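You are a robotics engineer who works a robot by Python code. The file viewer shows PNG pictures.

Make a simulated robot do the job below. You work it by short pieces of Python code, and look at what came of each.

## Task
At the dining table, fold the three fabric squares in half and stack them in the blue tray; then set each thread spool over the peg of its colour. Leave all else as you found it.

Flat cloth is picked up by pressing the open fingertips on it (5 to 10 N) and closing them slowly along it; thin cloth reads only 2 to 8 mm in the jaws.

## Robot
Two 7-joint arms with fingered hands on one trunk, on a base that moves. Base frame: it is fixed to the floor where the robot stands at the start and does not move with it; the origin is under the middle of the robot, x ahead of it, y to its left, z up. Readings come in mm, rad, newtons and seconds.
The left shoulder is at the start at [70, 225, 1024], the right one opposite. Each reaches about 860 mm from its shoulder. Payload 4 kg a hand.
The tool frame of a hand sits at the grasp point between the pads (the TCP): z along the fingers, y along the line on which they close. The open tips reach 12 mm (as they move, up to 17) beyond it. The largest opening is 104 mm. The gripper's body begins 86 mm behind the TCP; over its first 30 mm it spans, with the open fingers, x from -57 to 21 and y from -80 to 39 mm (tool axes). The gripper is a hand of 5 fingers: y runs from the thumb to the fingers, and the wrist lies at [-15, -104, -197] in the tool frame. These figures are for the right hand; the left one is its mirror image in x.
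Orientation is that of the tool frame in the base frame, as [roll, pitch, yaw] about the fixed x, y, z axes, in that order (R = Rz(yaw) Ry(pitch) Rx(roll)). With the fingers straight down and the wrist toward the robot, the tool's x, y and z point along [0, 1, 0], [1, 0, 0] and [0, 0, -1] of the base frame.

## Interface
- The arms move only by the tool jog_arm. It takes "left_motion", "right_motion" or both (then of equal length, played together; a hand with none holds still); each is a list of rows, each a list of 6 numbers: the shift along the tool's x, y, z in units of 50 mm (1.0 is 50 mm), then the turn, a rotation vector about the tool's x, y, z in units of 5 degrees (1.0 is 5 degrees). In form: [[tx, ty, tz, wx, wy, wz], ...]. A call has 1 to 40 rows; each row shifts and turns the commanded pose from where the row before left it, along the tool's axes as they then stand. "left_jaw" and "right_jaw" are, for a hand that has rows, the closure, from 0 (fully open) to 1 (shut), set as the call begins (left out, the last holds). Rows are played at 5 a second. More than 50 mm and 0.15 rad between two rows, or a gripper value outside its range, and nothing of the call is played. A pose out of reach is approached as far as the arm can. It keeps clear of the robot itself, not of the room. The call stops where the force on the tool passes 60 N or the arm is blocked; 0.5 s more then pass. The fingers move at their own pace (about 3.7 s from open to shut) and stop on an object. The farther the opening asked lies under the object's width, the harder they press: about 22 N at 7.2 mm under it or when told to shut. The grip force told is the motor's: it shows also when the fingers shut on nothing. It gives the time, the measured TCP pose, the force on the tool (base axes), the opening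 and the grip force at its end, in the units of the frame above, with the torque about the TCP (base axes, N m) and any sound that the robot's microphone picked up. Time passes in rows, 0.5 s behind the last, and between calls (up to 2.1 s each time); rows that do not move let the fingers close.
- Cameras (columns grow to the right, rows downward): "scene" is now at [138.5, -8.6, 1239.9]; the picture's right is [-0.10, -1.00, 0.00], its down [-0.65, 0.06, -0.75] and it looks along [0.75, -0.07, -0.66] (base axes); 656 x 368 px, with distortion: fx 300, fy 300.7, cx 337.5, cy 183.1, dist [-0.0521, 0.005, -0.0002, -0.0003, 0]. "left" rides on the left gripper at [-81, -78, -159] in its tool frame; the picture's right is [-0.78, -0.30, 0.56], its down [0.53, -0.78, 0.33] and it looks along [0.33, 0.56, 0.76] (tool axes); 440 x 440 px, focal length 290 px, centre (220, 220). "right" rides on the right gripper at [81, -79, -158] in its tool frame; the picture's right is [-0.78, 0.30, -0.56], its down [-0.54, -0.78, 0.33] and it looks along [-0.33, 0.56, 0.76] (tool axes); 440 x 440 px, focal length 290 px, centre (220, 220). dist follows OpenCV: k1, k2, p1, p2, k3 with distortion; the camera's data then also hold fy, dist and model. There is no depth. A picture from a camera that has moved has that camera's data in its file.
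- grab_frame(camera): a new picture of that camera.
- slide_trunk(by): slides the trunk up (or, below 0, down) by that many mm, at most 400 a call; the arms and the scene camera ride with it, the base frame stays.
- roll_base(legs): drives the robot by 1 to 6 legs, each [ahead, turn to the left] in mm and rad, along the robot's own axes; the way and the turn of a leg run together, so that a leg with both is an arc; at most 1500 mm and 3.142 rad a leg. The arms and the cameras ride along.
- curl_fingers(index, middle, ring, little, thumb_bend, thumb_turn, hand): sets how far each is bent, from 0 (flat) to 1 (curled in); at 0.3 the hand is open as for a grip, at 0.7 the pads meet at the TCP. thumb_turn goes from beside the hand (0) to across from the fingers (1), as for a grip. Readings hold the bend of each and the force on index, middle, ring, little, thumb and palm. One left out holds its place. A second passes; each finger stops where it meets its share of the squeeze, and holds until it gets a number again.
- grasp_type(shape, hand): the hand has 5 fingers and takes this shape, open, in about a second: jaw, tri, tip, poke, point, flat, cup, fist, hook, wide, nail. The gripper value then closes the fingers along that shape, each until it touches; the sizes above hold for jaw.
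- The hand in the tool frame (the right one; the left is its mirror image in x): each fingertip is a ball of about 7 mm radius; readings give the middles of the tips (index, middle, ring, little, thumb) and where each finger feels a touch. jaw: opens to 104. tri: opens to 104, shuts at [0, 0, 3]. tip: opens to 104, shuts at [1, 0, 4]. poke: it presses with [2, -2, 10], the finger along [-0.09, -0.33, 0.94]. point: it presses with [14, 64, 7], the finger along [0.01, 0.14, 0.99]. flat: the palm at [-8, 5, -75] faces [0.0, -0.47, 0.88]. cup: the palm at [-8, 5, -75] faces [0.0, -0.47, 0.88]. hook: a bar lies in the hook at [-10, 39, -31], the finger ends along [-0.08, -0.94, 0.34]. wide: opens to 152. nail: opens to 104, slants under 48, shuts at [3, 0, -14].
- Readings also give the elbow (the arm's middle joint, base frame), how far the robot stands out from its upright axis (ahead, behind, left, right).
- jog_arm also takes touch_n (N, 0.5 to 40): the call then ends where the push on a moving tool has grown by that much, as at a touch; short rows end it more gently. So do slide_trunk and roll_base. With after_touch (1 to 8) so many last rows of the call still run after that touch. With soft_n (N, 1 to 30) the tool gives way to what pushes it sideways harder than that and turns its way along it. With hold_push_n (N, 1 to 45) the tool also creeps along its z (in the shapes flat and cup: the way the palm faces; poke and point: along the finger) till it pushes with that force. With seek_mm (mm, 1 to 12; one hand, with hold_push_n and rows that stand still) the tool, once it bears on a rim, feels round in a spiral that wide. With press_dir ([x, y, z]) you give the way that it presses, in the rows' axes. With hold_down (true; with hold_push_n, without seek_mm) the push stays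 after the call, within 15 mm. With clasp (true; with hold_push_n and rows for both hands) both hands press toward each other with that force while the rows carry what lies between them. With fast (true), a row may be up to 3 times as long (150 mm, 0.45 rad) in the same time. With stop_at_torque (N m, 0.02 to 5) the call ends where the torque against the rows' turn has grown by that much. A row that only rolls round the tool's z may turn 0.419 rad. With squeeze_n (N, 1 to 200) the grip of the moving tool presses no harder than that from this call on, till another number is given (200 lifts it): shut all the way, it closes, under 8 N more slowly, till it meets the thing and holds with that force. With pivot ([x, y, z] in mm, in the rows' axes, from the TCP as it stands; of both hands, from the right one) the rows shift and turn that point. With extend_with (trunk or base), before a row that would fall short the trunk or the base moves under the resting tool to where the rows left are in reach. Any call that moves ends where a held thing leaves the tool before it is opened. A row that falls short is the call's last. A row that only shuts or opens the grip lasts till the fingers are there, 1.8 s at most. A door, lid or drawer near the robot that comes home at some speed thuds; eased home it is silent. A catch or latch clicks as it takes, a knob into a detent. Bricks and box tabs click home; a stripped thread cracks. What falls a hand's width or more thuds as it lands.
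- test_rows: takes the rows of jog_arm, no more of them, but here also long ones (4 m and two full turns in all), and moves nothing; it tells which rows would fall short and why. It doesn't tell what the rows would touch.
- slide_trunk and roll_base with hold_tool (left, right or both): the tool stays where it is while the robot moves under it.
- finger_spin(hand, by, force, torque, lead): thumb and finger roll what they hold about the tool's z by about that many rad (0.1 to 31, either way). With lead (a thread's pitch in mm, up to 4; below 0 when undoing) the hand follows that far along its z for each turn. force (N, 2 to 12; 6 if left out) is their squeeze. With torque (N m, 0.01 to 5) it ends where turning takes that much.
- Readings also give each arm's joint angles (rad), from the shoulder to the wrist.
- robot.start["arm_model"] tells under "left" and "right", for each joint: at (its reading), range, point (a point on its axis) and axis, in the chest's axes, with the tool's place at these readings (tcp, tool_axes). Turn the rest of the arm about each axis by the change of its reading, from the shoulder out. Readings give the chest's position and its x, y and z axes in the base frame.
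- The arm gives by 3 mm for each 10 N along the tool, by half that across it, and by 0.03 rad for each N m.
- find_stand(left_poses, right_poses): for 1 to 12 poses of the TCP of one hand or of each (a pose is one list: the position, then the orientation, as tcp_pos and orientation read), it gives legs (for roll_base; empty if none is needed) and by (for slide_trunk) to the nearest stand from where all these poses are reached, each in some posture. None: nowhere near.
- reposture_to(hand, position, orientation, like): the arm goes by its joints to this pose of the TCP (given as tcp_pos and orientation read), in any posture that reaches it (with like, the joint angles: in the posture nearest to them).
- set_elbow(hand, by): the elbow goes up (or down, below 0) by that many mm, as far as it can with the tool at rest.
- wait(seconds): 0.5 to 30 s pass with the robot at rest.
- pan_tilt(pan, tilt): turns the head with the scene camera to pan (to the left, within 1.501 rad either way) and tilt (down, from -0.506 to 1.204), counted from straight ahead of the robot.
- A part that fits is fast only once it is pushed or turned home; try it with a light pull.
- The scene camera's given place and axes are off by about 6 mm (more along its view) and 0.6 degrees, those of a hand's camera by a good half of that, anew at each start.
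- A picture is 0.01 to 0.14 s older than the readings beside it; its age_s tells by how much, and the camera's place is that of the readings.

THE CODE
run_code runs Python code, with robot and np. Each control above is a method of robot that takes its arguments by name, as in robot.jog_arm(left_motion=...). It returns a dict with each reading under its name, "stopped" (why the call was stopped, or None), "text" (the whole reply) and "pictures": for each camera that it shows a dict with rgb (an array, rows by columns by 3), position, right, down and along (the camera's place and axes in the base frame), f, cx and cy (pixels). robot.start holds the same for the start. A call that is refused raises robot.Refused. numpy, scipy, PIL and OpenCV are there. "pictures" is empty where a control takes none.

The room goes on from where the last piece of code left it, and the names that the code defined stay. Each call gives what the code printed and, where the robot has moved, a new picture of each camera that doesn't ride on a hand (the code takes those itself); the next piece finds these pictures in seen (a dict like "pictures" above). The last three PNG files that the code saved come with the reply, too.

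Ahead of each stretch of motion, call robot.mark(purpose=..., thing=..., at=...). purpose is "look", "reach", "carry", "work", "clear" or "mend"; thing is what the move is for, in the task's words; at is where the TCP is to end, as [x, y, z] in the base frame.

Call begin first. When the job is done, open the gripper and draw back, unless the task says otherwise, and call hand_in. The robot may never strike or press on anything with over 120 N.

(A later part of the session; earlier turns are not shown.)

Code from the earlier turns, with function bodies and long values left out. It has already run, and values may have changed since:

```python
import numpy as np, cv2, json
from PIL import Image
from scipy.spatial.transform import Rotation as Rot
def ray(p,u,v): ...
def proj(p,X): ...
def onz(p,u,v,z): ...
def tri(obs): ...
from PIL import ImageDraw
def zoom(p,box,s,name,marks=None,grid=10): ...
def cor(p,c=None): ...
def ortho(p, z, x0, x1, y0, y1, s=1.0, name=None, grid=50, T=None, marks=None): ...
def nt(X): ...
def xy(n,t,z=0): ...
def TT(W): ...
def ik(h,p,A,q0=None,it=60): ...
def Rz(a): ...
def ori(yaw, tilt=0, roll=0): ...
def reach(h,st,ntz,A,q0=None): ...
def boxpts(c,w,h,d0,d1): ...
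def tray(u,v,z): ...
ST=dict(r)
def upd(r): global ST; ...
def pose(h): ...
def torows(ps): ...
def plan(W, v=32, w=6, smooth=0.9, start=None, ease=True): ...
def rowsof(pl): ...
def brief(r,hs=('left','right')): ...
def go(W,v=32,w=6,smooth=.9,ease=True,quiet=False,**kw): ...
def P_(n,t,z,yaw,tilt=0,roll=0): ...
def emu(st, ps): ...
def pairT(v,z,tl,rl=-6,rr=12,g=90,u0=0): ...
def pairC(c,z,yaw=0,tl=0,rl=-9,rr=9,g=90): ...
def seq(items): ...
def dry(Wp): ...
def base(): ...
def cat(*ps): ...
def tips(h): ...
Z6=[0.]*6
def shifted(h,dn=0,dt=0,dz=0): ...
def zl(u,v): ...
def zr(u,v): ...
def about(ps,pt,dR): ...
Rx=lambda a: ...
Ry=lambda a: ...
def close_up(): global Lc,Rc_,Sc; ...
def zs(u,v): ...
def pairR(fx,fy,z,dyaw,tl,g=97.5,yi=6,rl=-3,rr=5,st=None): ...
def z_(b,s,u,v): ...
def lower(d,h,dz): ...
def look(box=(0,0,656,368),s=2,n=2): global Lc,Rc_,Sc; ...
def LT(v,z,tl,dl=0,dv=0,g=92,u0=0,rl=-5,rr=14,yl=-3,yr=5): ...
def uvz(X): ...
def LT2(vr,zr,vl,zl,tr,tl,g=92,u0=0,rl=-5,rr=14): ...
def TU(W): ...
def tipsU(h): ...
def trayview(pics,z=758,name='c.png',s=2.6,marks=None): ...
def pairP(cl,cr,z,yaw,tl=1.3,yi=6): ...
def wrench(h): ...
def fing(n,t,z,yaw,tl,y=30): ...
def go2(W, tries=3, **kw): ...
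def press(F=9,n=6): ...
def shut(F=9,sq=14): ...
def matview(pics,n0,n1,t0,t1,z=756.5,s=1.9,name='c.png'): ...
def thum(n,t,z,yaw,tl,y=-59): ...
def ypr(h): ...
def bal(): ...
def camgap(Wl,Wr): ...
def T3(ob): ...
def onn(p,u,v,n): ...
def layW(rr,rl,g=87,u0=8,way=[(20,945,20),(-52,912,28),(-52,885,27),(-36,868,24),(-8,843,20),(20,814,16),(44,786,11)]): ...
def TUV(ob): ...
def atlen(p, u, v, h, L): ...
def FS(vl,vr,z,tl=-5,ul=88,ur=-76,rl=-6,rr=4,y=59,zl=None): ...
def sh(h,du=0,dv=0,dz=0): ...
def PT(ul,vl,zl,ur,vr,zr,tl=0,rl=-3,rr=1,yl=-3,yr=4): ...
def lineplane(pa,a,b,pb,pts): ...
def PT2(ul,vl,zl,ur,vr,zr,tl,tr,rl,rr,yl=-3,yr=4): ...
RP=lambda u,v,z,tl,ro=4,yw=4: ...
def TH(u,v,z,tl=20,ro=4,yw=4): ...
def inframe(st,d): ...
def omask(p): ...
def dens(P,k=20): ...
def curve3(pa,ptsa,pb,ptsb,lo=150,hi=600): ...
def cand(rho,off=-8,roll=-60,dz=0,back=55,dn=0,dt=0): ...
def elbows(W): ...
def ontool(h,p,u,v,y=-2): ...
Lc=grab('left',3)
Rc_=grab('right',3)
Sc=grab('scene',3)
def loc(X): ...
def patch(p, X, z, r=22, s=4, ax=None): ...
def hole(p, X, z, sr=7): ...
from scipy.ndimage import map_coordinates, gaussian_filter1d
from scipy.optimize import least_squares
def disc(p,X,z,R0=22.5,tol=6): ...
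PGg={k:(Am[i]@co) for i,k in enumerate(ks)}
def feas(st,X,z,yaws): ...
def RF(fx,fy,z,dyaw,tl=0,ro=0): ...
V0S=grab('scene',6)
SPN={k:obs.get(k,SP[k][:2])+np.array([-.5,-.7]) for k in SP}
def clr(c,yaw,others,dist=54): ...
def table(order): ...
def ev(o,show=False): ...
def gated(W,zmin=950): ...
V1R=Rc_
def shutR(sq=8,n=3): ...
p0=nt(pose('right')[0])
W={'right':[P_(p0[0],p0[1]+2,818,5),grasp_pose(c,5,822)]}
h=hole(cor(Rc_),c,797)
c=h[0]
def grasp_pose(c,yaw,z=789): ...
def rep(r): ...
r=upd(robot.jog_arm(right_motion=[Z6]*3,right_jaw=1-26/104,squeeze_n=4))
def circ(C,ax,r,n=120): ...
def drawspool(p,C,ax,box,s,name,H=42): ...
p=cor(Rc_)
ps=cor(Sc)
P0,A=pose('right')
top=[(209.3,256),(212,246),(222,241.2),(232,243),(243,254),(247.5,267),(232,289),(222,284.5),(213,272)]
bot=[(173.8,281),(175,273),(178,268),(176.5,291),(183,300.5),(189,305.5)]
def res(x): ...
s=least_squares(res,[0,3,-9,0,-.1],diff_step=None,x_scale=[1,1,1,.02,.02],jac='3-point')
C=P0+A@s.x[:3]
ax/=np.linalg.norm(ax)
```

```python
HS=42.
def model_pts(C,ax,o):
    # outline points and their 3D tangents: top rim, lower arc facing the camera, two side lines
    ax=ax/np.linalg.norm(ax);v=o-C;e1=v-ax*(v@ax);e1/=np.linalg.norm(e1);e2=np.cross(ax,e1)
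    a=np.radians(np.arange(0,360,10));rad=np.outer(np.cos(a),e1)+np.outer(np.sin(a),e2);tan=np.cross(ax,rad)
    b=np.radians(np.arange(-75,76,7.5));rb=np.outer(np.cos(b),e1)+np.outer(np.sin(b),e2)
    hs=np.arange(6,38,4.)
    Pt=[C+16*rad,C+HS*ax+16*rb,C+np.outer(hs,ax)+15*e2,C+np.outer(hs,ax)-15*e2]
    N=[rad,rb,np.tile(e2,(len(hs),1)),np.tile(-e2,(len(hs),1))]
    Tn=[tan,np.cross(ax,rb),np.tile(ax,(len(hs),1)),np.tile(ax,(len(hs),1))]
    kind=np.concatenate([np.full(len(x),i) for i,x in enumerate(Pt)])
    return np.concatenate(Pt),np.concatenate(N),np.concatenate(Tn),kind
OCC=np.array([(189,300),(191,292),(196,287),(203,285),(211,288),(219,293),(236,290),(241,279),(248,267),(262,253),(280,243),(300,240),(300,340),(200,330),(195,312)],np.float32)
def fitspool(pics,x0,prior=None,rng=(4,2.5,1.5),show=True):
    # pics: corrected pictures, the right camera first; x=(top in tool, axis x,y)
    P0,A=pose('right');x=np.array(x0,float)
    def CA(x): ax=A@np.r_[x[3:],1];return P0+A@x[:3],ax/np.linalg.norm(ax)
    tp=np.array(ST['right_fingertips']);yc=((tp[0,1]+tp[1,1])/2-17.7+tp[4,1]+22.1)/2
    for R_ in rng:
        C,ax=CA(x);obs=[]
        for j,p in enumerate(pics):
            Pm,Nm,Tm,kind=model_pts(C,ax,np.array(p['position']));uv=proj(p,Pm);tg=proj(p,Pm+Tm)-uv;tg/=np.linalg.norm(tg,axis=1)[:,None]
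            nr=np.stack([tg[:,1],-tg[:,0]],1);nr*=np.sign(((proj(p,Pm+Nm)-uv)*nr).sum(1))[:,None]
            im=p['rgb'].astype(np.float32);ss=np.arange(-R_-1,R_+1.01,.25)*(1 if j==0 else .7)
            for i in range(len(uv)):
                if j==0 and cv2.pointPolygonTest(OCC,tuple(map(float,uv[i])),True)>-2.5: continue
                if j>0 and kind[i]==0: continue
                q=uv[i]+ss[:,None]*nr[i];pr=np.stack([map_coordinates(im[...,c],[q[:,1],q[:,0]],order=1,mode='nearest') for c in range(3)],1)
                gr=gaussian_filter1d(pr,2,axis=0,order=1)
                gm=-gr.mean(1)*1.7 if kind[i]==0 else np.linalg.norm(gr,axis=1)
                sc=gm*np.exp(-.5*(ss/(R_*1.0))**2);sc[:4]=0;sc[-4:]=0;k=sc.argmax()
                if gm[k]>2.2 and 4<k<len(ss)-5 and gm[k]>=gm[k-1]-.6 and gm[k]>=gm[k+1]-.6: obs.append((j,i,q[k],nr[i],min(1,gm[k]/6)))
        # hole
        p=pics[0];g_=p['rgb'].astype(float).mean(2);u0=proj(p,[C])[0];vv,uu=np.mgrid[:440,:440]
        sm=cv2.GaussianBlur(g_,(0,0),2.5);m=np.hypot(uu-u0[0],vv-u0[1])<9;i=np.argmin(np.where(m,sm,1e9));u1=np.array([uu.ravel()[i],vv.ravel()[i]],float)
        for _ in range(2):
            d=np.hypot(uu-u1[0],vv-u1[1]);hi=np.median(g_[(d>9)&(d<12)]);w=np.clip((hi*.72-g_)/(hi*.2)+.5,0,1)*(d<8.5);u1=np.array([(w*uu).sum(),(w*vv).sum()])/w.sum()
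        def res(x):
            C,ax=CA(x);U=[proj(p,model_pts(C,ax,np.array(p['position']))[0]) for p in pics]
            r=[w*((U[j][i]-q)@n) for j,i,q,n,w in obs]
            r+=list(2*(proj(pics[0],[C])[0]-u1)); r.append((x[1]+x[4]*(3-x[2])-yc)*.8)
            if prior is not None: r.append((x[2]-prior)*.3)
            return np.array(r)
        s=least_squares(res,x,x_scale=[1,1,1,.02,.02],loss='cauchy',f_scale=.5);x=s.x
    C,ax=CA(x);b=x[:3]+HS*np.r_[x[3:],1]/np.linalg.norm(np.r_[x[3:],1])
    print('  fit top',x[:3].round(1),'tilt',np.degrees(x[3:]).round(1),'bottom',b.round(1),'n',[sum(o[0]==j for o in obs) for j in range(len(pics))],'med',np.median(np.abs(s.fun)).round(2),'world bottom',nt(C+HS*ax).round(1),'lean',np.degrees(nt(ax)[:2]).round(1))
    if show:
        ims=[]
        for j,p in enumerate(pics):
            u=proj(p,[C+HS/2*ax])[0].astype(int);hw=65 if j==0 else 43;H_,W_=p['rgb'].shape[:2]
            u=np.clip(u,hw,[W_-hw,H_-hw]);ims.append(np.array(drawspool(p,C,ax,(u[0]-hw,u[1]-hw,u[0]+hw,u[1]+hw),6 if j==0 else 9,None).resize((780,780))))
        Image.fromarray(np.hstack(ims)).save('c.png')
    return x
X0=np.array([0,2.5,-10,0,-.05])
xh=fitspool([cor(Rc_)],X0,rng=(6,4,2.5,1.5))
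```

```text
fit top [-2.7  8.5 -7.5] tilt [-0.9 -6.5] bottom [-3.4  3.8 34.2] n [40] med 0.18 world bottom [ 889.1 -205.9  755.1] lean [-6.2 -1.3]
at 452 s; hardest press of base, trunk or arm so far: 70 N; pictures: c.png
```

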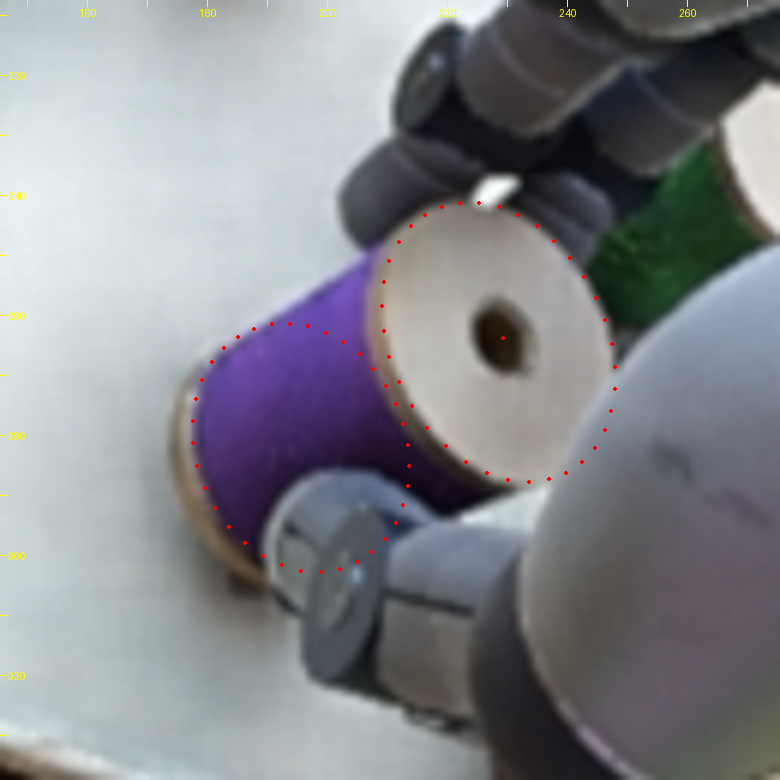

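```python
V2R=Rc_;V2S=Sc
# top height from two views of the yellow spool
ob=[]
for p,off in((cor(V2R),(-.5,.8)),(cor(V2S),(.6,.5)),(cor(V0S),(.6,.5))):
    h=hole(p,SPN['yellow'],797)
    if h is None: continue
    q=dict(p);q['position']=p['position']-xy(*off,0);ob.append((q,*proj(p,xy(*h[0],797))[0]));print(h)
print(nt(tri(ob)[0]),tri(ob)[1])
def edges_std(p,c,ztop=797):
    o=np.array(p['position']);C=xy(*c,ztop);ax=np.array([0,0,-1.]);v=o-C;e1=v-ax*(v@ax);e1/=np.linalg.norm(e1);e2=np.cross(ax,e1);im=p['rgb'].astype(np.float32)
    samp=lambda X:np.stack([map_coordinates(im[...,k],proj(p,X)[:,::-1].T,order=1) for k in range(3)],1)
    out=[]
    for ang in(-50,-25,0,25,50):
        d=np.cos(np.radians(ang))*e1+np.sin(np.radians(ang))*e2;hs=np.arange(25,50,.25);gr=np.linalg.norm(gaussian_filter1d(samp(C+15*d+np.outer(hs,ax)),2,axis=0,order=1),axis=1)
        pk=[i for i in range(1,len(hs)-1) if gr[i]>gr[i-1] and gr[i]>=gr[i+1] and gr[i]>1.5];out.append([(float(hs[i]),round(float(gr[i]),1)) for i in pk])
    print('  down the side',out)
    for sg in(1,-1):
        rs=np.arange(10,20,.1);print('  side r',[round(float(rs[np.linalg.norm(gaussian_filter1d(samp(C+h_*ax+np.outer(rs,sg*(e2*.997+e1*.07))),3,axis=0,order=1),axis=1).argmax()]),1) for h_ in(14,20,26,32)],end='')
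    d_=disc(p,c,ztop,16,3);print('  top',d_)
for p,c in((cor(V1R),np.array([882,-172.8])),(cor(V2R),hole(cor(V2R),SPN['yellow'],797)[0])): edges_std(p,c)
```

```text
(array([ 956.55, -161.32]), np.float32(7.8763475))
(array([ 958.22, -161.95]), np.float32(7.91031))
[ 951.73 -160.95  802.4 ] [0.2, 0.2]
  down the side [[(47.0, 5.1)], [(40.5, 3.2), (45.75, 7.8)], [(39.75, 5.1), (46.5, 8.1)], [(36.0, 2.5), (40.75, 4.2), (45.25, 7.2), (48.25, 3.3)], [(28.0, 2.4), (29.75, 2.4), (34.5, 2.3), (42.5, 2.9), (46.75, 5.0)]]
  side r [15.7, 15.4, 15.1, 15.1]  side r [16.6, 16.2, 15.6, 15.7]  top None
  down the side [[(39.5, 4.4), (45.75, 12.6)], [(28.25, 2.3), (42.0, 3.4), (45.0, 13.0)], [(29.0, 2.3), (38.25, 1.6), (41.75, 3.6), (44.75, 14.2)], [(34.25, 1.6), (40.5, 3.4), (45.25, 14.0)], [(39.0, 2.7), (42.75, 6.3), (46.5, 8.8)]]
  side r [11.7, 15.1, 15.3, 15.1]  side r [15.8, 15.7, 15.7, 15.7]  top None
at 452 s; hardest press of base, trunk or arm so far: 70 N; pictures: none, as the robot has not moved
```

```python
HS=43.3;RF_=16.2;RT=15.5;HT=39.7
def model_pts(C,ax,o):
    ax=ax/np.linalg.norm(ax);v=o-C;e1=v-ax*(v@ax);e1/=np.linalg.norm(e1);e2=np.cross(ax,e1)
    a=np.radians(np.arange(0,360,10));rad=np.outer(np.cos(a),e1)+np.outer(np.sin(a),e2);tan=np.cross(ax,rad)
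    b=np.radians(np.arange(-75,76,7.5));rb=np.outer(np.cos(b),e1)+np.outer(np.sin(b),e2);b2=np.radians(np.arange(-60,61,10));r2=np.outer(np.cos(b2),e1)+np.outer(np.sin(b2),e2)
    hs=np.arange(8,38,3.);s1=e2*.993+e1*.12;s2=-e2*.993+e1*.12
    Pt=[C+RF_*rad,C+HS*ax+RF_*rb,C+np.outer(hs,ax)+RT*s1,C+np.outer(hs,ax)+RT*s2,C+HT*ax+RT*r2]
    N=[rad,rb+ax*.5,np.tile(e2,(len(hs),1)),np.tile(-e2,(len(hs),1)),r2+ax*.5]
    Tn=[tan,np.cross(ax,rb),np.tile(ax,(len(hs),1)),np.tile(ax,(len(hs),1)),np.cross(ax,r2)]
    kind=np.concatenate([np.full(len(x),i) for i,x in enumerate(Pt)])
    return np.concatenate(Pt),np.concatenate(N),np.concatenate(Tn),kind
def holepx(p,u0):
    g_=p['rgb'].astype(float).mean(2);vv,uu=np.mgrid[:440,:440]
    sm=cv2.GaussianBlur(g_,(0,0),3)-cv2.GaussianBlur(g_,(0,0),9);m=np.hypot(uu-u0[0],vv-u0[1])<12;i=np.argmin(np.where(m,sm,1e9));u1=np.array([uu.ravel()[i],vv.ravel()[i]],float)
    for _ in range(2):
        d=np.hypot(uu-u1[0],vv-u1[1]);hi=np.median(g_[(d>9)&(d<12)]);w=np.clip((hi*.72-g_)/(hi*.2)+.5,0,1)*(d<8.5);u1=np.array([(w*uu).sum(),(w*vv).sum()])/w.sum()
    return u1
def coarse(p,ztop):
    P0,A=pose('right');u1=holepx(p,(225,268));o,d=ray(p,*u1);o=A.T@(o-P0);d=A.T@d;top=o+d*(ztop-o[2])/d[2];C=P0+A@top
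    im=cv2.GaussianBlur(p['rgb'].astype(np.float32),(0,0),.7);gx=cv2.Sobel(im,cv2.CV_32F,1,0)/8;gy=cv2.Sobel(im,cv2.CV_32F,0,1)/8;best=(-1,None)
    occ=np.zeros((440,440),np.uint8);cv2.fillPoly(occ,[OCC.astype(np.int32)],1);occ=cv2.dilate(occ,np.ones((5,5),np.uint8))
    for a in np.arange(-.25,.25,.015):
        for b in np.arange(-.3,.25,.015):
            Pm,Nm,Tm,kind=model_pts(C,A@np.array([a,b,1.]),np.array(p['position']));m=kind>0;uv=proj(p,Pm[m]);tg=proj(p,Pm[m]+Tm[m])-uv;tg/=np.linalg.norm(tg,axis=1)[:,None];i=np.round(uv).astype(int)
            e=np.linalg.norm(gx[i[:,1],i[:,0]]*tg[:,1:]-gy[i[:,1],i[:,0]]*tg[:,:1],axis=1);sc=(np.sqrt(np.minimum(e,40))*(1-occ[i[:,1],i[:,0]])).sum()
            if sc>best[0]: best=(sc,np.r_[top,a,b])
    return best[1]
x=coarse(cor(Rc_),-11.5);print(x[:3].round(1),np.degrees(x[3:]).round(1))
xh=fitspool([cor(Rc_)],x,prior=-11.5,rng=(1.8,1.3,1.3))
```

```text
[ -0.4   6.2 -11.5] [ 0.3 -7.7]
  fit top [ -0.8   6.4 -11.3] tilt [ 0.6 -9.2] bottom [-0.4 -0.5 31.4] n [57] med 0.09 world bottom [ 884.5 -203.3  757.9] lean [-9.  -0.1]
at 452 s; hardest press of base, trunk or arm so far: 70 N; pictures: c.png
```

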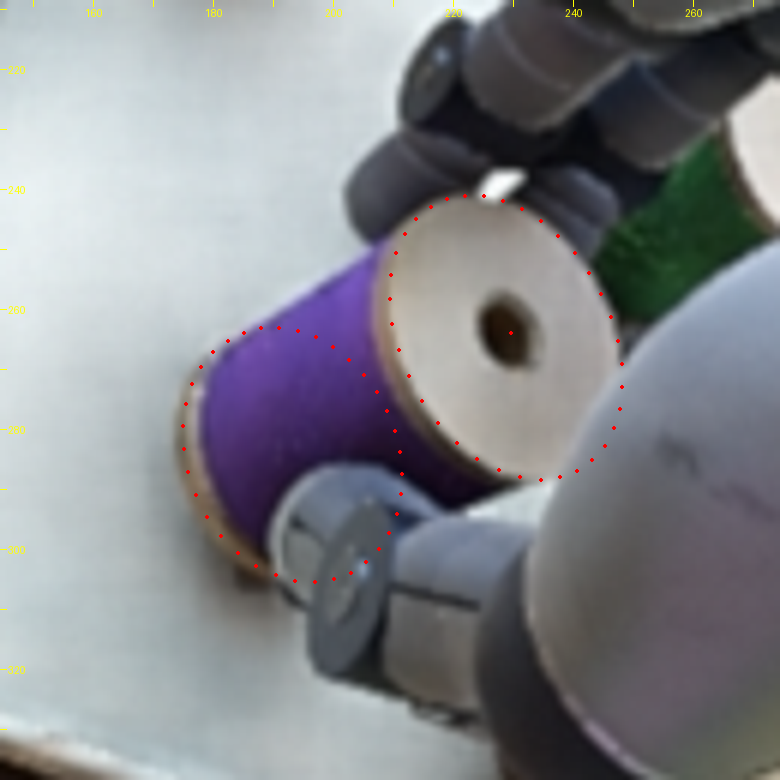

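```python
def bot(x): a=np.r_[x[3:],1];a/=np.linalg.norm(a);return x[:3]+HS*a,a
def place_pose(c,yaw,zb,x):
    b,a=bot(x);k=np.cross(a,[0,0,1.]);Rk=Rot.from_rotvec(k/max(1e-9,np.linalg.norm(k))*np.arcsin(np.linalg.norm(k))).as_matrix()
    A=ori(yaw)@Rk;return xy(c[0],c[1],zb)-A@b,A
POFF=np.array([-.5,.9])
def carry_path(k,yaw,x,zh=818):
    c=PGg[k][:2]+POFF;P0,A=pose('right');b,a=bot(x);s=nt(P0+A@b)[:2];y0=ypr('right')[0];d=c-s;L=np.linalg.norm(d);d/=L
    return [(P0+np.array([0,0,42.]),A),place_pose(s+d*30,y0+(yaw-y0)*.1,838,x),place_pose(c-d*25,yaw-(yaw-y0)*.03,840,x),place_pose(c,yaw,zh,x)]
W={'right':carry_path('purple',30,xh)}
print(camgap(pose('left'),W['right'][-1]))
if gated(W):
    robot.mark(purpose='carry',thing='purple thread spool',at=list(map(float,place_pose(PGg['purple'],30,768.7,xh)[0])))
    r=go(W,v=[16,24,38,16],smooth=1.0,quiet=True);rep(r)
    look(box=(140,150,280,270),s=6,n=4)
    xh=fitspool([cor(Rc_)],coarse(cor(Rc_),-11.3),prior=-11.3,rng=(1.8,1.3,1.3))
```

```text
(np.float64(202.3), array([-195.4,   19.4,   48.4]))
   right elbow lowest [ 799. -137. 1031.    0.] end [ 799. -137. 1031.    0.] q [ 1.49  0.14 -1.56  1.55  0.71 -1.34  1.34]
t 456.1 None nt [869.1 248.8 848.2] w 25.5 g 1.0 ff [0.3, 1.4, 0.0, 0.0, 1.8, 0.1] F [0.8, -0.2, -1.1] [[8.2, 18.9, 5.2], [-8.3, 20.6, 4.1], [-1.4, -20.9, 2.8]] ['right_touch: [[5.4, 14.2, 2.5], [-8.0, 16.2, 3.2], -, -, [-2.3, -13.9, 4.4]]']
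  fit top [-2.2  6.6 -9.6] tilt [ 1.4 -8.6] bottom [-1.1  0.2 33.2] n [57] med 0.07 world bottom [874.5 250.2 815.4] lean [0.1 0.9]
at 456 s; hardest press of base, trunk or arm so far: 70 N; pictures: scene, b.png, a.png, c.png
```

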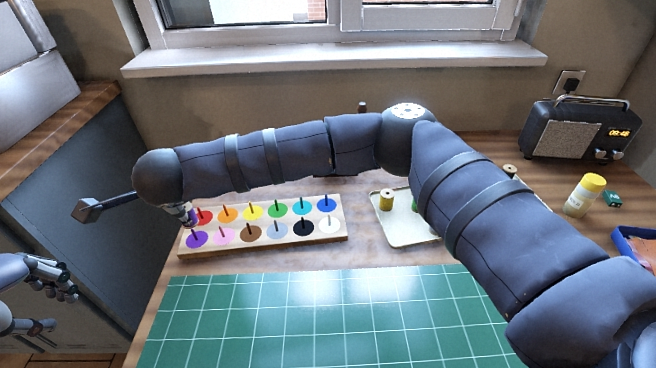

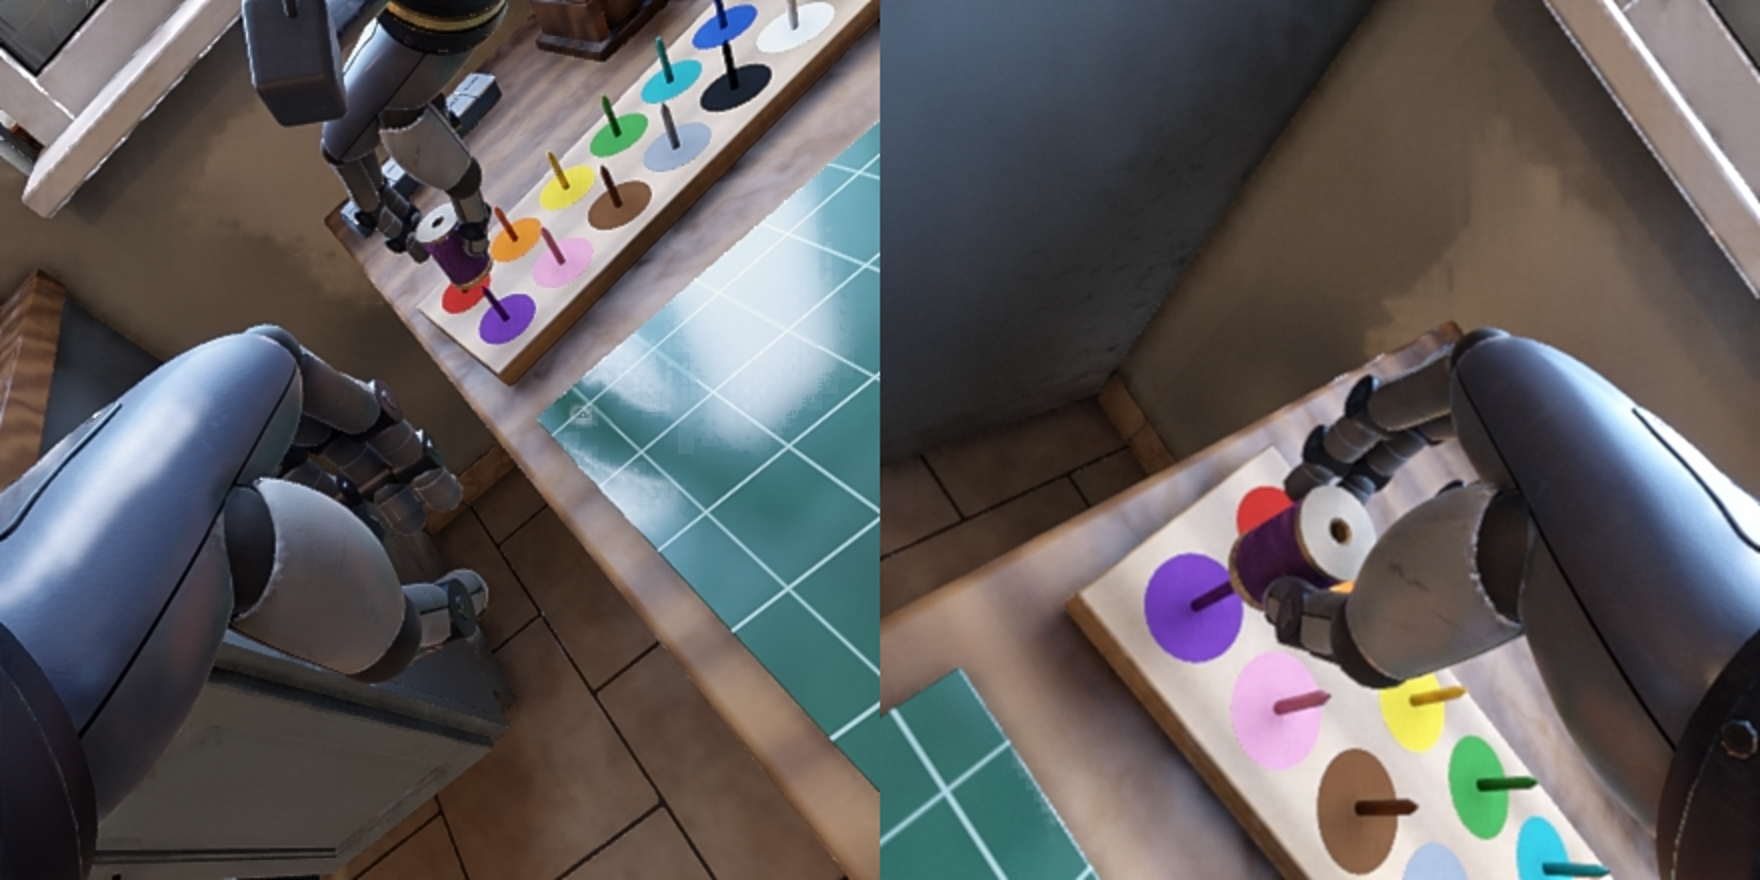

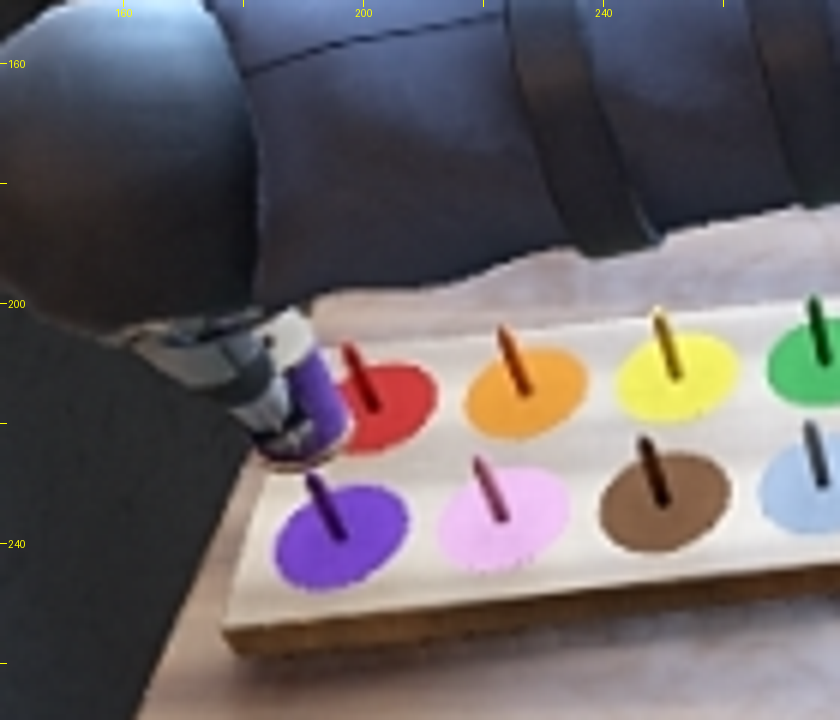

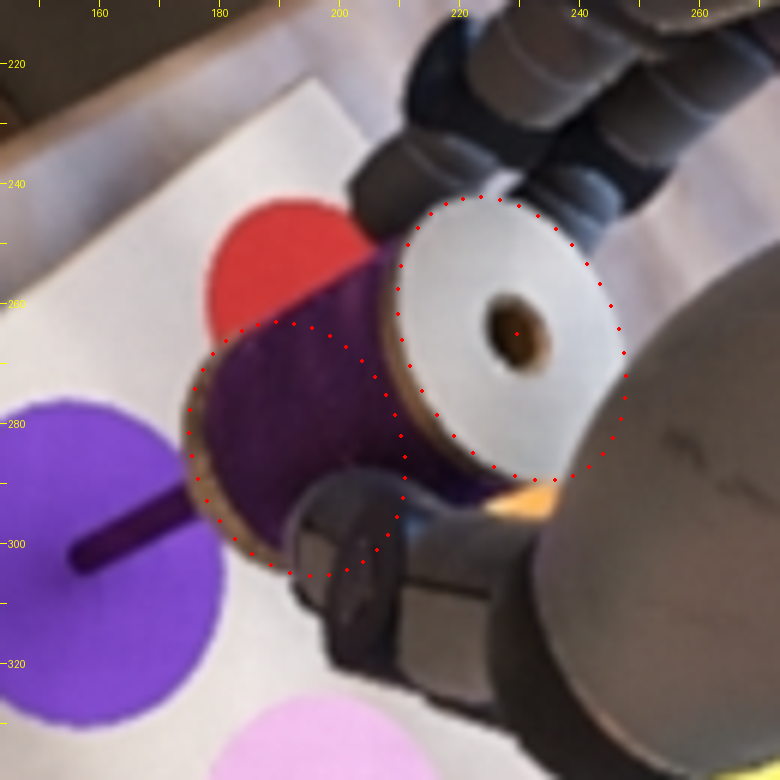

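```python
def anchored(p,skip=(),near_k=None):
    # shift the camera so that the visible discs fall on the grid
    p=cor(p);ds=[]
    for k,v in PGg.items():
        if k in skip: continue
        if near_k and np.linalg.norm(v[:2]-PGg[near_k][:2])>135: continue
        h=disc(p,v,768.7)
        if h and h[3]<.3 and h[2]>=44 and abs(h[1]-22.7)<.9: ds.append(h[0]-v[:2])
    off=np.median(ds,0) if ds else np.zeros(2);print('  anchor',p['cam'],len(ds),off.round(2),np.std(ds,0).round(2) if ds else '')
    q=dict(p);q['position']=p['position']-xy(*off,0);return q,off,len(ds)
pr,offR,_=anchored(Rc_,near_k='purple');pl,offL,_=anchored(Lc,near_k='purple')
P0,A=pose('right')
u1=holepx(pr,(229,265))
g_=pl['rgb'].astype(float).mean(2);sub=g_[106:116,213:224];w=np.clip(np.median(g_[105:117,211:226])*.8-sub,0,None);vv,uu=np.mgrid[106:116,213:224];u2=np.array([(w*uu).sum(),(w*vv).sum()])/w.sum();print(u1,u2)
X,res_=tri([(pr,*u1),(pl,*u2)]);print(nt(X),res_,'tool',A.T@(X+xy(*offR,0)-P0),'peg',PGg['purple'])
C=P0+A@xh[:3]-xy(*offR,0);ax=A@bot(xh)[1];print('fit top',nt(C))
drawspool(pl,C,ax,(195,90,285,185),9,'a.png',H=HS);drawspool(pl,X,ax,(195,90,285,185),9,'b.png',H=HS);
```

```text
anchor right 2 [-2.49  2.04] [0.12 0.09]
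  anchor left 6 [-0.14 -0.82] [0.23 0.08]
[229.45 265.16] [218.23 110.62]
[876.15 247.82 859.39] [0.1, 0.1] tool [ -1.51   6.19 -10.33] peg [871.77 249.87 768.43]
fit top [876.95 247.47 858.71]
at 456 s; hardest press of base, trunk or arm so far: 70 N; pictures: a.png, b.png
```

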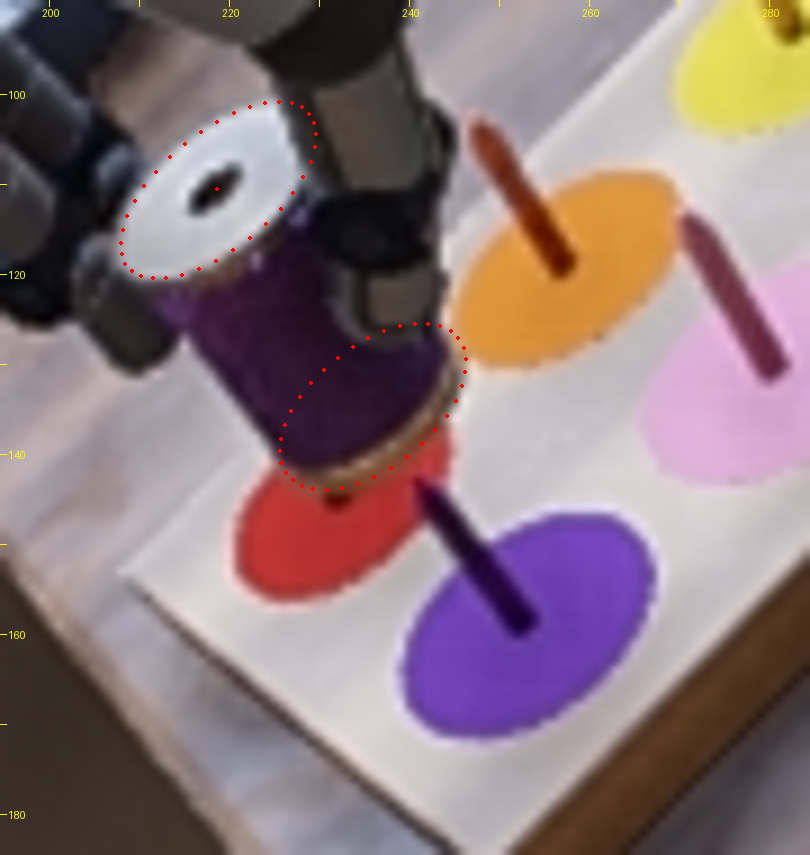

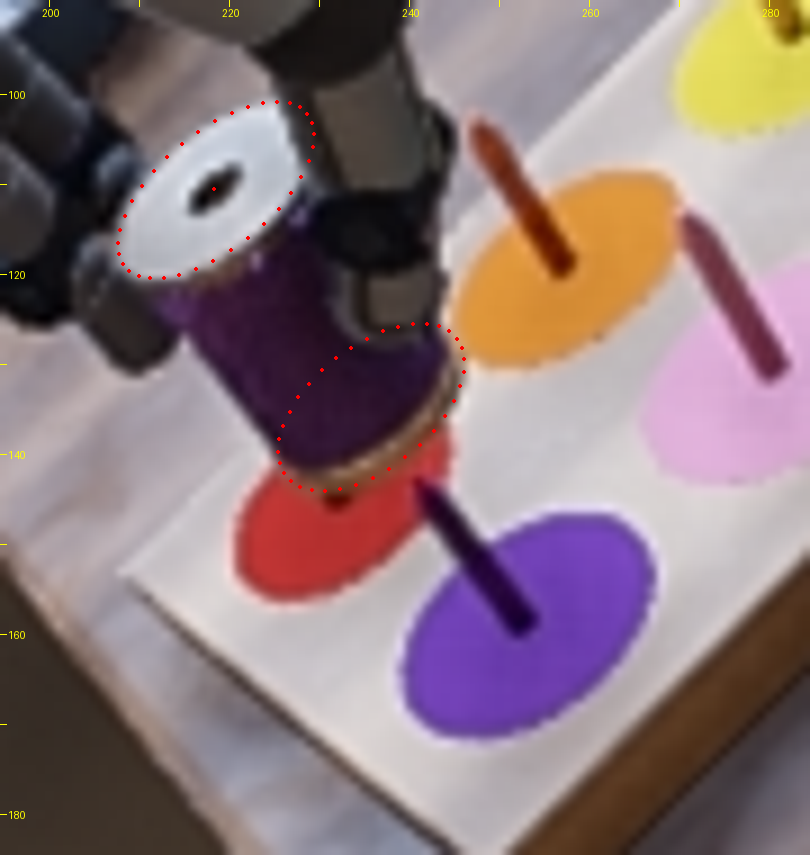

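```python
def pnp(p,skip=(),sig=(1.5,.4),verbose=True):
    p=cor(p);Xs=[];us=[];ks=[]
    for k,v in PGg.items():
        if k in skip: continue
        try: h=disc(p,v,768.7)
        except Exception: h=None
        if h and h[3]<.3 and h[2]>=40 and abs(h[1]-22.7)<1.: Xs.append(xy(v[0],v[1],768.7));us.append(proj(p,xy(*h[0],768.7))[0]);ks.append((k,(h[0]-v[:2]).round(1).tolist()))
    if not Xs: print('  no discs',p['cam']);return p,(np.zeros(3),np.eye(3),np.zeros(3))
    Xs=np.array(Xs);us=np.array(us);piv=pose(p['cam'])[0] if p['cam']!='scene' else np.array(p['position'])
    def mv(x):
        R=Rot.from_rotvec(np.radians(x[3:])).as_matrix();q=dict(p);q['position']=piv+R@(p['position']-piv)+x[:3]
        for a in('right','down','along'): q[a]=R@np.array(p[a])
        return q
    s=least_squares(lambda x:np.r_[((proj(mv(x),Xs)-us)/.25).ravel(),x[:3]/sig[0],x[3:]/sig[1]],np.zeros(6),loss='soft_l1',f_scale=2)
    if verbose: print('  pnp',p['cam'],'d',nt(s.x[:3]).round(1),'rot',nt(s.x[3:]).round(2),'px',np.abs(s.fun[:-6]*.25).max().round(2),ks if p['cam']=='right' else len(ks))
    return mv(s.x),(s.x[:3],Rot.from_rotvec(np.radians(s.x[3:])).as_matrix(),piv)
pr,Tr=pnp(Rc_);pl,_=pnp(Lc);ps,_=pnp(Sc)
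X,res_=tri([(pr,*u1),(pl,*u2)]);print(nt(X),res_,'peg',PGg['purple'])
true=lambda Y:Tr[2]+Tr[1]@(Y-Tr[2])+Tr[0]
print('fit top',nt(true(P0+A@xh[:3])),'bottom',nt(true(P0+A@bot(xh)[0])))
drawspool(ps,X,Tr[1]@A@bot(xh)[1],(170,190,220,250),14,'a.png',H=HS);
```

```text
pnp right d [ 1.9 -1.8  0.4] rot [-0.04 -0.11  0.12] px 0.13 [('green', [-3.0, 2.2]), ('purple', [-2.4, 1.9]), ('pink', [-2.3, 1.9]), ('brown', [-2.6, 2.1])]
  pnp left d [0.4 1.  0.2] rot [ 0.    0.05 -0.06] px 0.22 12
  pnp scene d [ 0.3  0.  -0.5] rot [ 0.05  0.05 -0.14] px 0.12 10
[875.56 247.99 859.77] [0.0, 0.0] peg [871.77 249.87 768.43]
fit top [876.35 247.75 859.1 ] bottom [876.52 248.38 815.8 ]
at 456 s; hardest press of base, trunk or arm so far: 70 N; pictures: a.png
```

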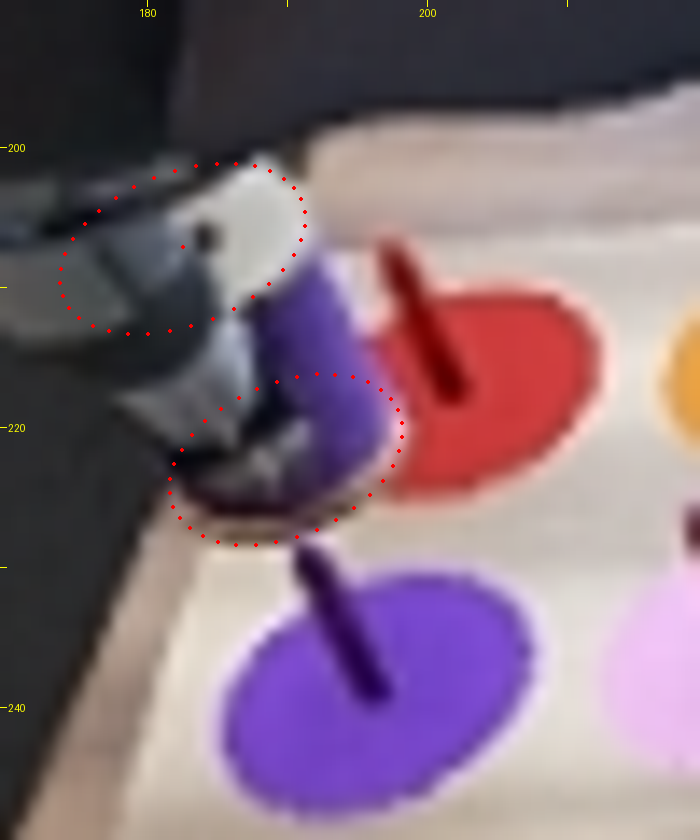

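```python
bw=(nt(true(P0+A@bot(xh)[0]))*2+ (nt(true(P0+A@bot(xh)[0]))+nt(X)-nt(true(P0+A@xh[:3])))*2)/4;d=PGg['purple'][:2]-bw[:2];print(bw,d)
W={'right':[shifted('right',d[0],d[1],810-bw[2]),shifted('right',d[0],d[1],790-bw[2])]}
robot.mark(purpose='carry',thing='purple thread spool',at=list(map(float,shifted('right',d[0],d[1],768.7-bw[2])[0])))
r=go(W,v=[3,5],smooth=.5,quiet=True,touch_n=6);rep(r)
look(box=(140,150,280,270),s=6,n=4)
x2=fitspool([cor(Rc_)],xh,prior=xh[2],rng=(2.5,1.5,1.3))
```

```text
[876.13 248.5  816.14] [-4.35  1.38]
t 458.0 None nt [865.2 250.4 821.8] w 24.8 g 0.1 ff [0.1, 0.6, 0.1, 0.0, 0.7, 0.1] F [1.2, 0.9, 2.0] [[8.6, 20.4, 3.5], [-8.3, 20.6, 4.1], [0.1, -20.9, 2.5]] ['right_touch: [-, [-7.0, 14.8, 3.3], -, -, [-2.2, -14.0, 3.5]]']
  fit top [-1.2  5.9 -9.2] tilt [-0.6 -8.6] bottom [-1.7 -0.5 33.6] n [54] med 0.08 world bottom [870.3 250.9 788.5] lean [ 0.9 -0.9]
at 458 s; hardest press of base, trunk or arm so far: 70 N; pictures: scene, b.png, a.png, c.png
```

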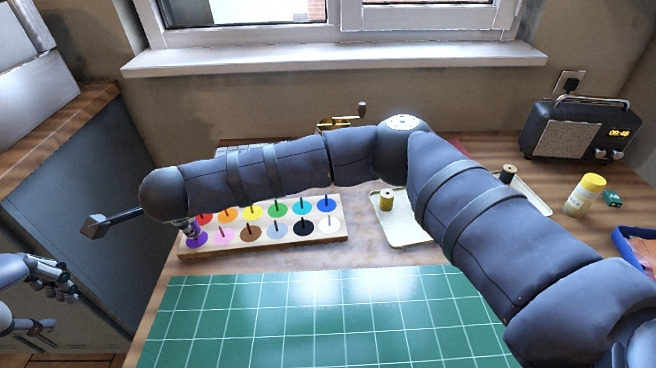

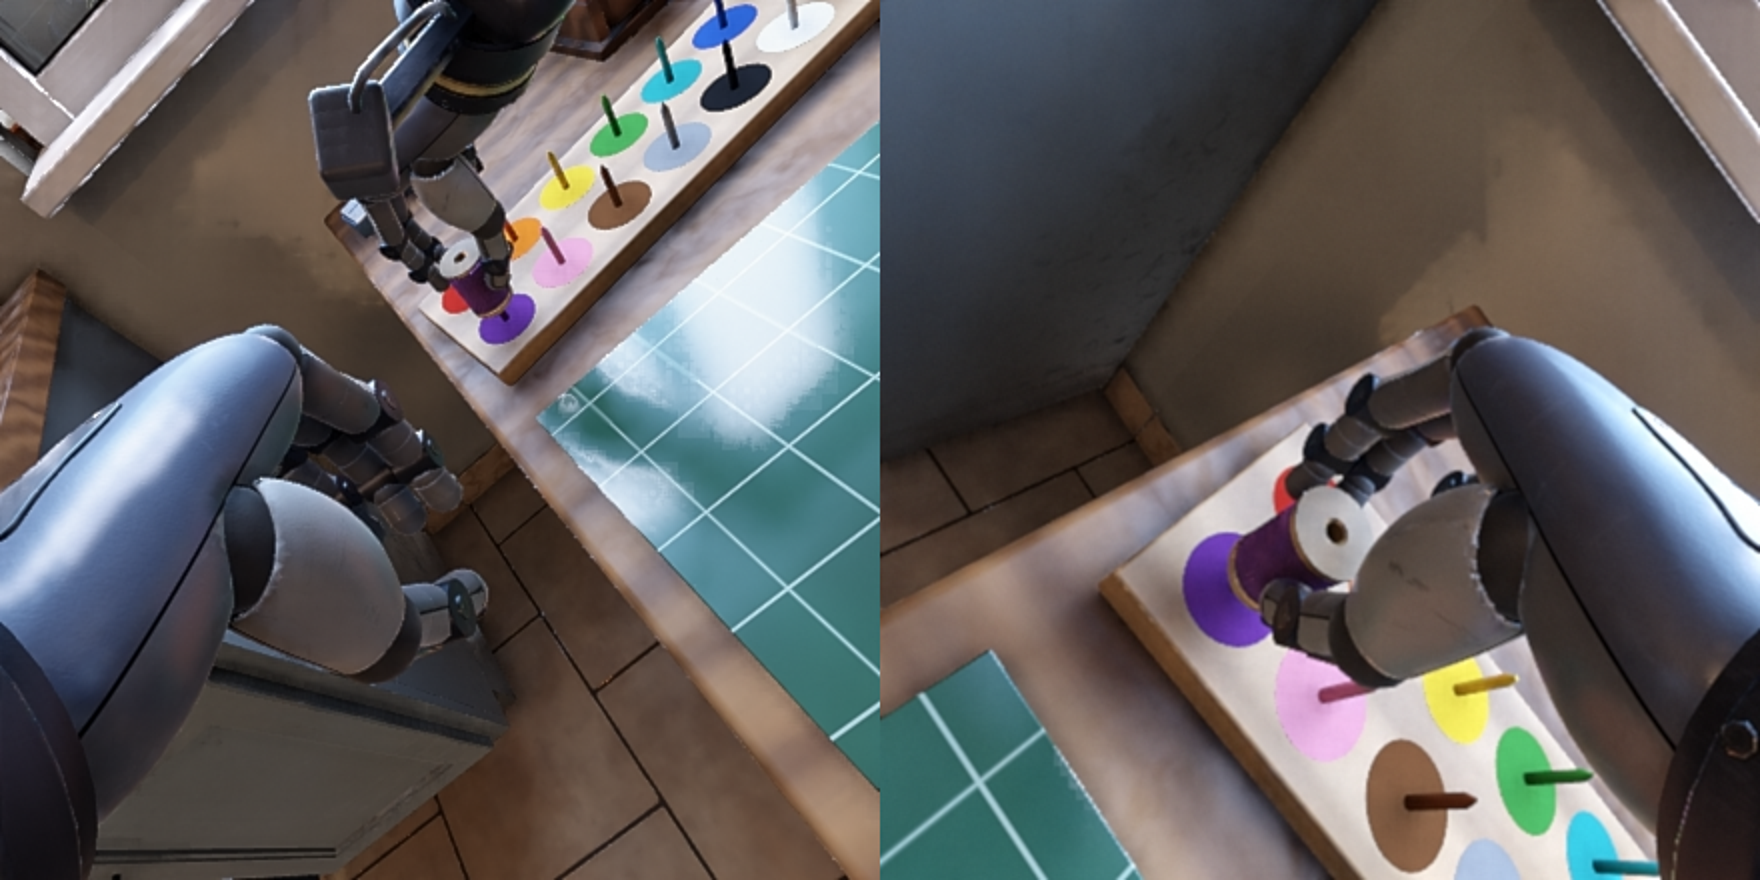

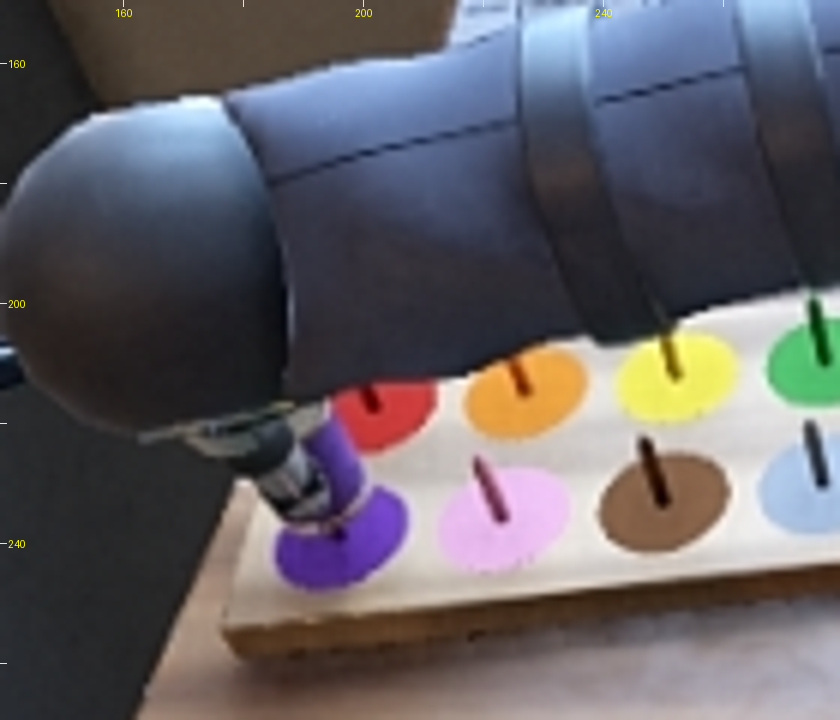

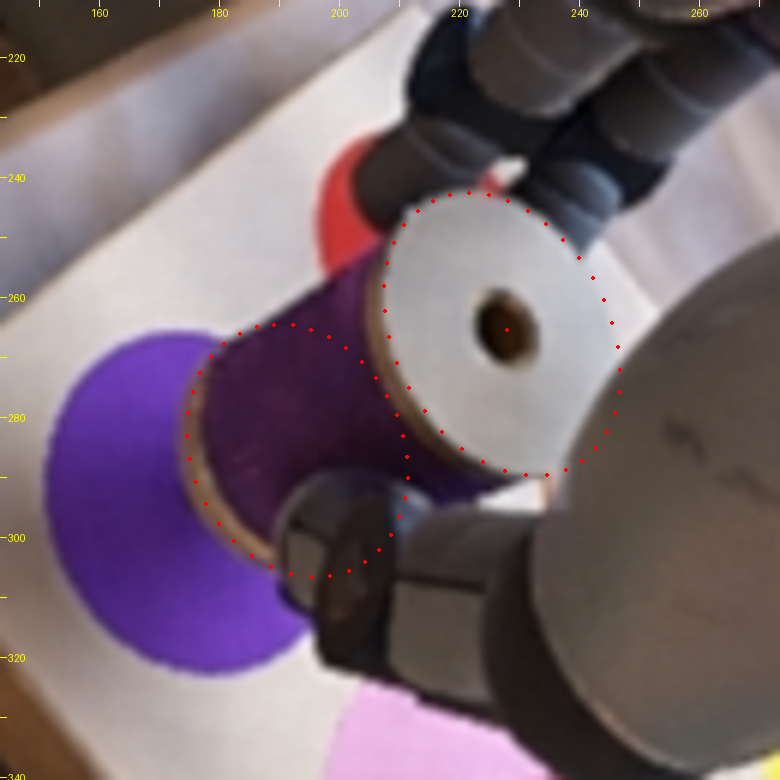

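```python
r=go({'right':[shifted('right',0,0,-19)]},v=7,smooth=.5,quiet=True);rep(r)
robot.mark(purpose='clear',thing='purple thread spool',at=list(map(float,shifted('right',0,0,45)[0])))
r=upd(robot.jog_arm(right_motion=[Z6]*1,right_jaw=1-39/104));rep(r)
look(box=(140,150,280,270),s=6,n=4)
```

```text
t 459.2 None nt [864.7 250.6 802.7] w 24.8 g 0.5 ff [0.1, 0.7, 0.1, 0.0, 0.6, 0.0] F [0.4, 0.7, 1.3] [[8.6, 20.4, 3.5], [-8.3, 20.6, 4.1], [0.1, -20.9, 2.5]] ['right_touch: [-, [-7.3, 15.4, 4.8], -, -, [-1.3, -14.4, 3.5]]']
t 460.3 None nt [864.6 250.4 803. ] w 37.1 g 0.0 ff [0.0, 0.0, 0.1, 0.0, 0.1, 0.1] F [-0.2, 1.0, 1.5] [[9.2, 26.0, 3.6], [-9.0, 26.6, 3.5], [-0.4, -28.2, 2.8]] []
at 460 s; hardest press of base, trunk or arm so far: 70 N; pictures: scene, b.png, a.png
```

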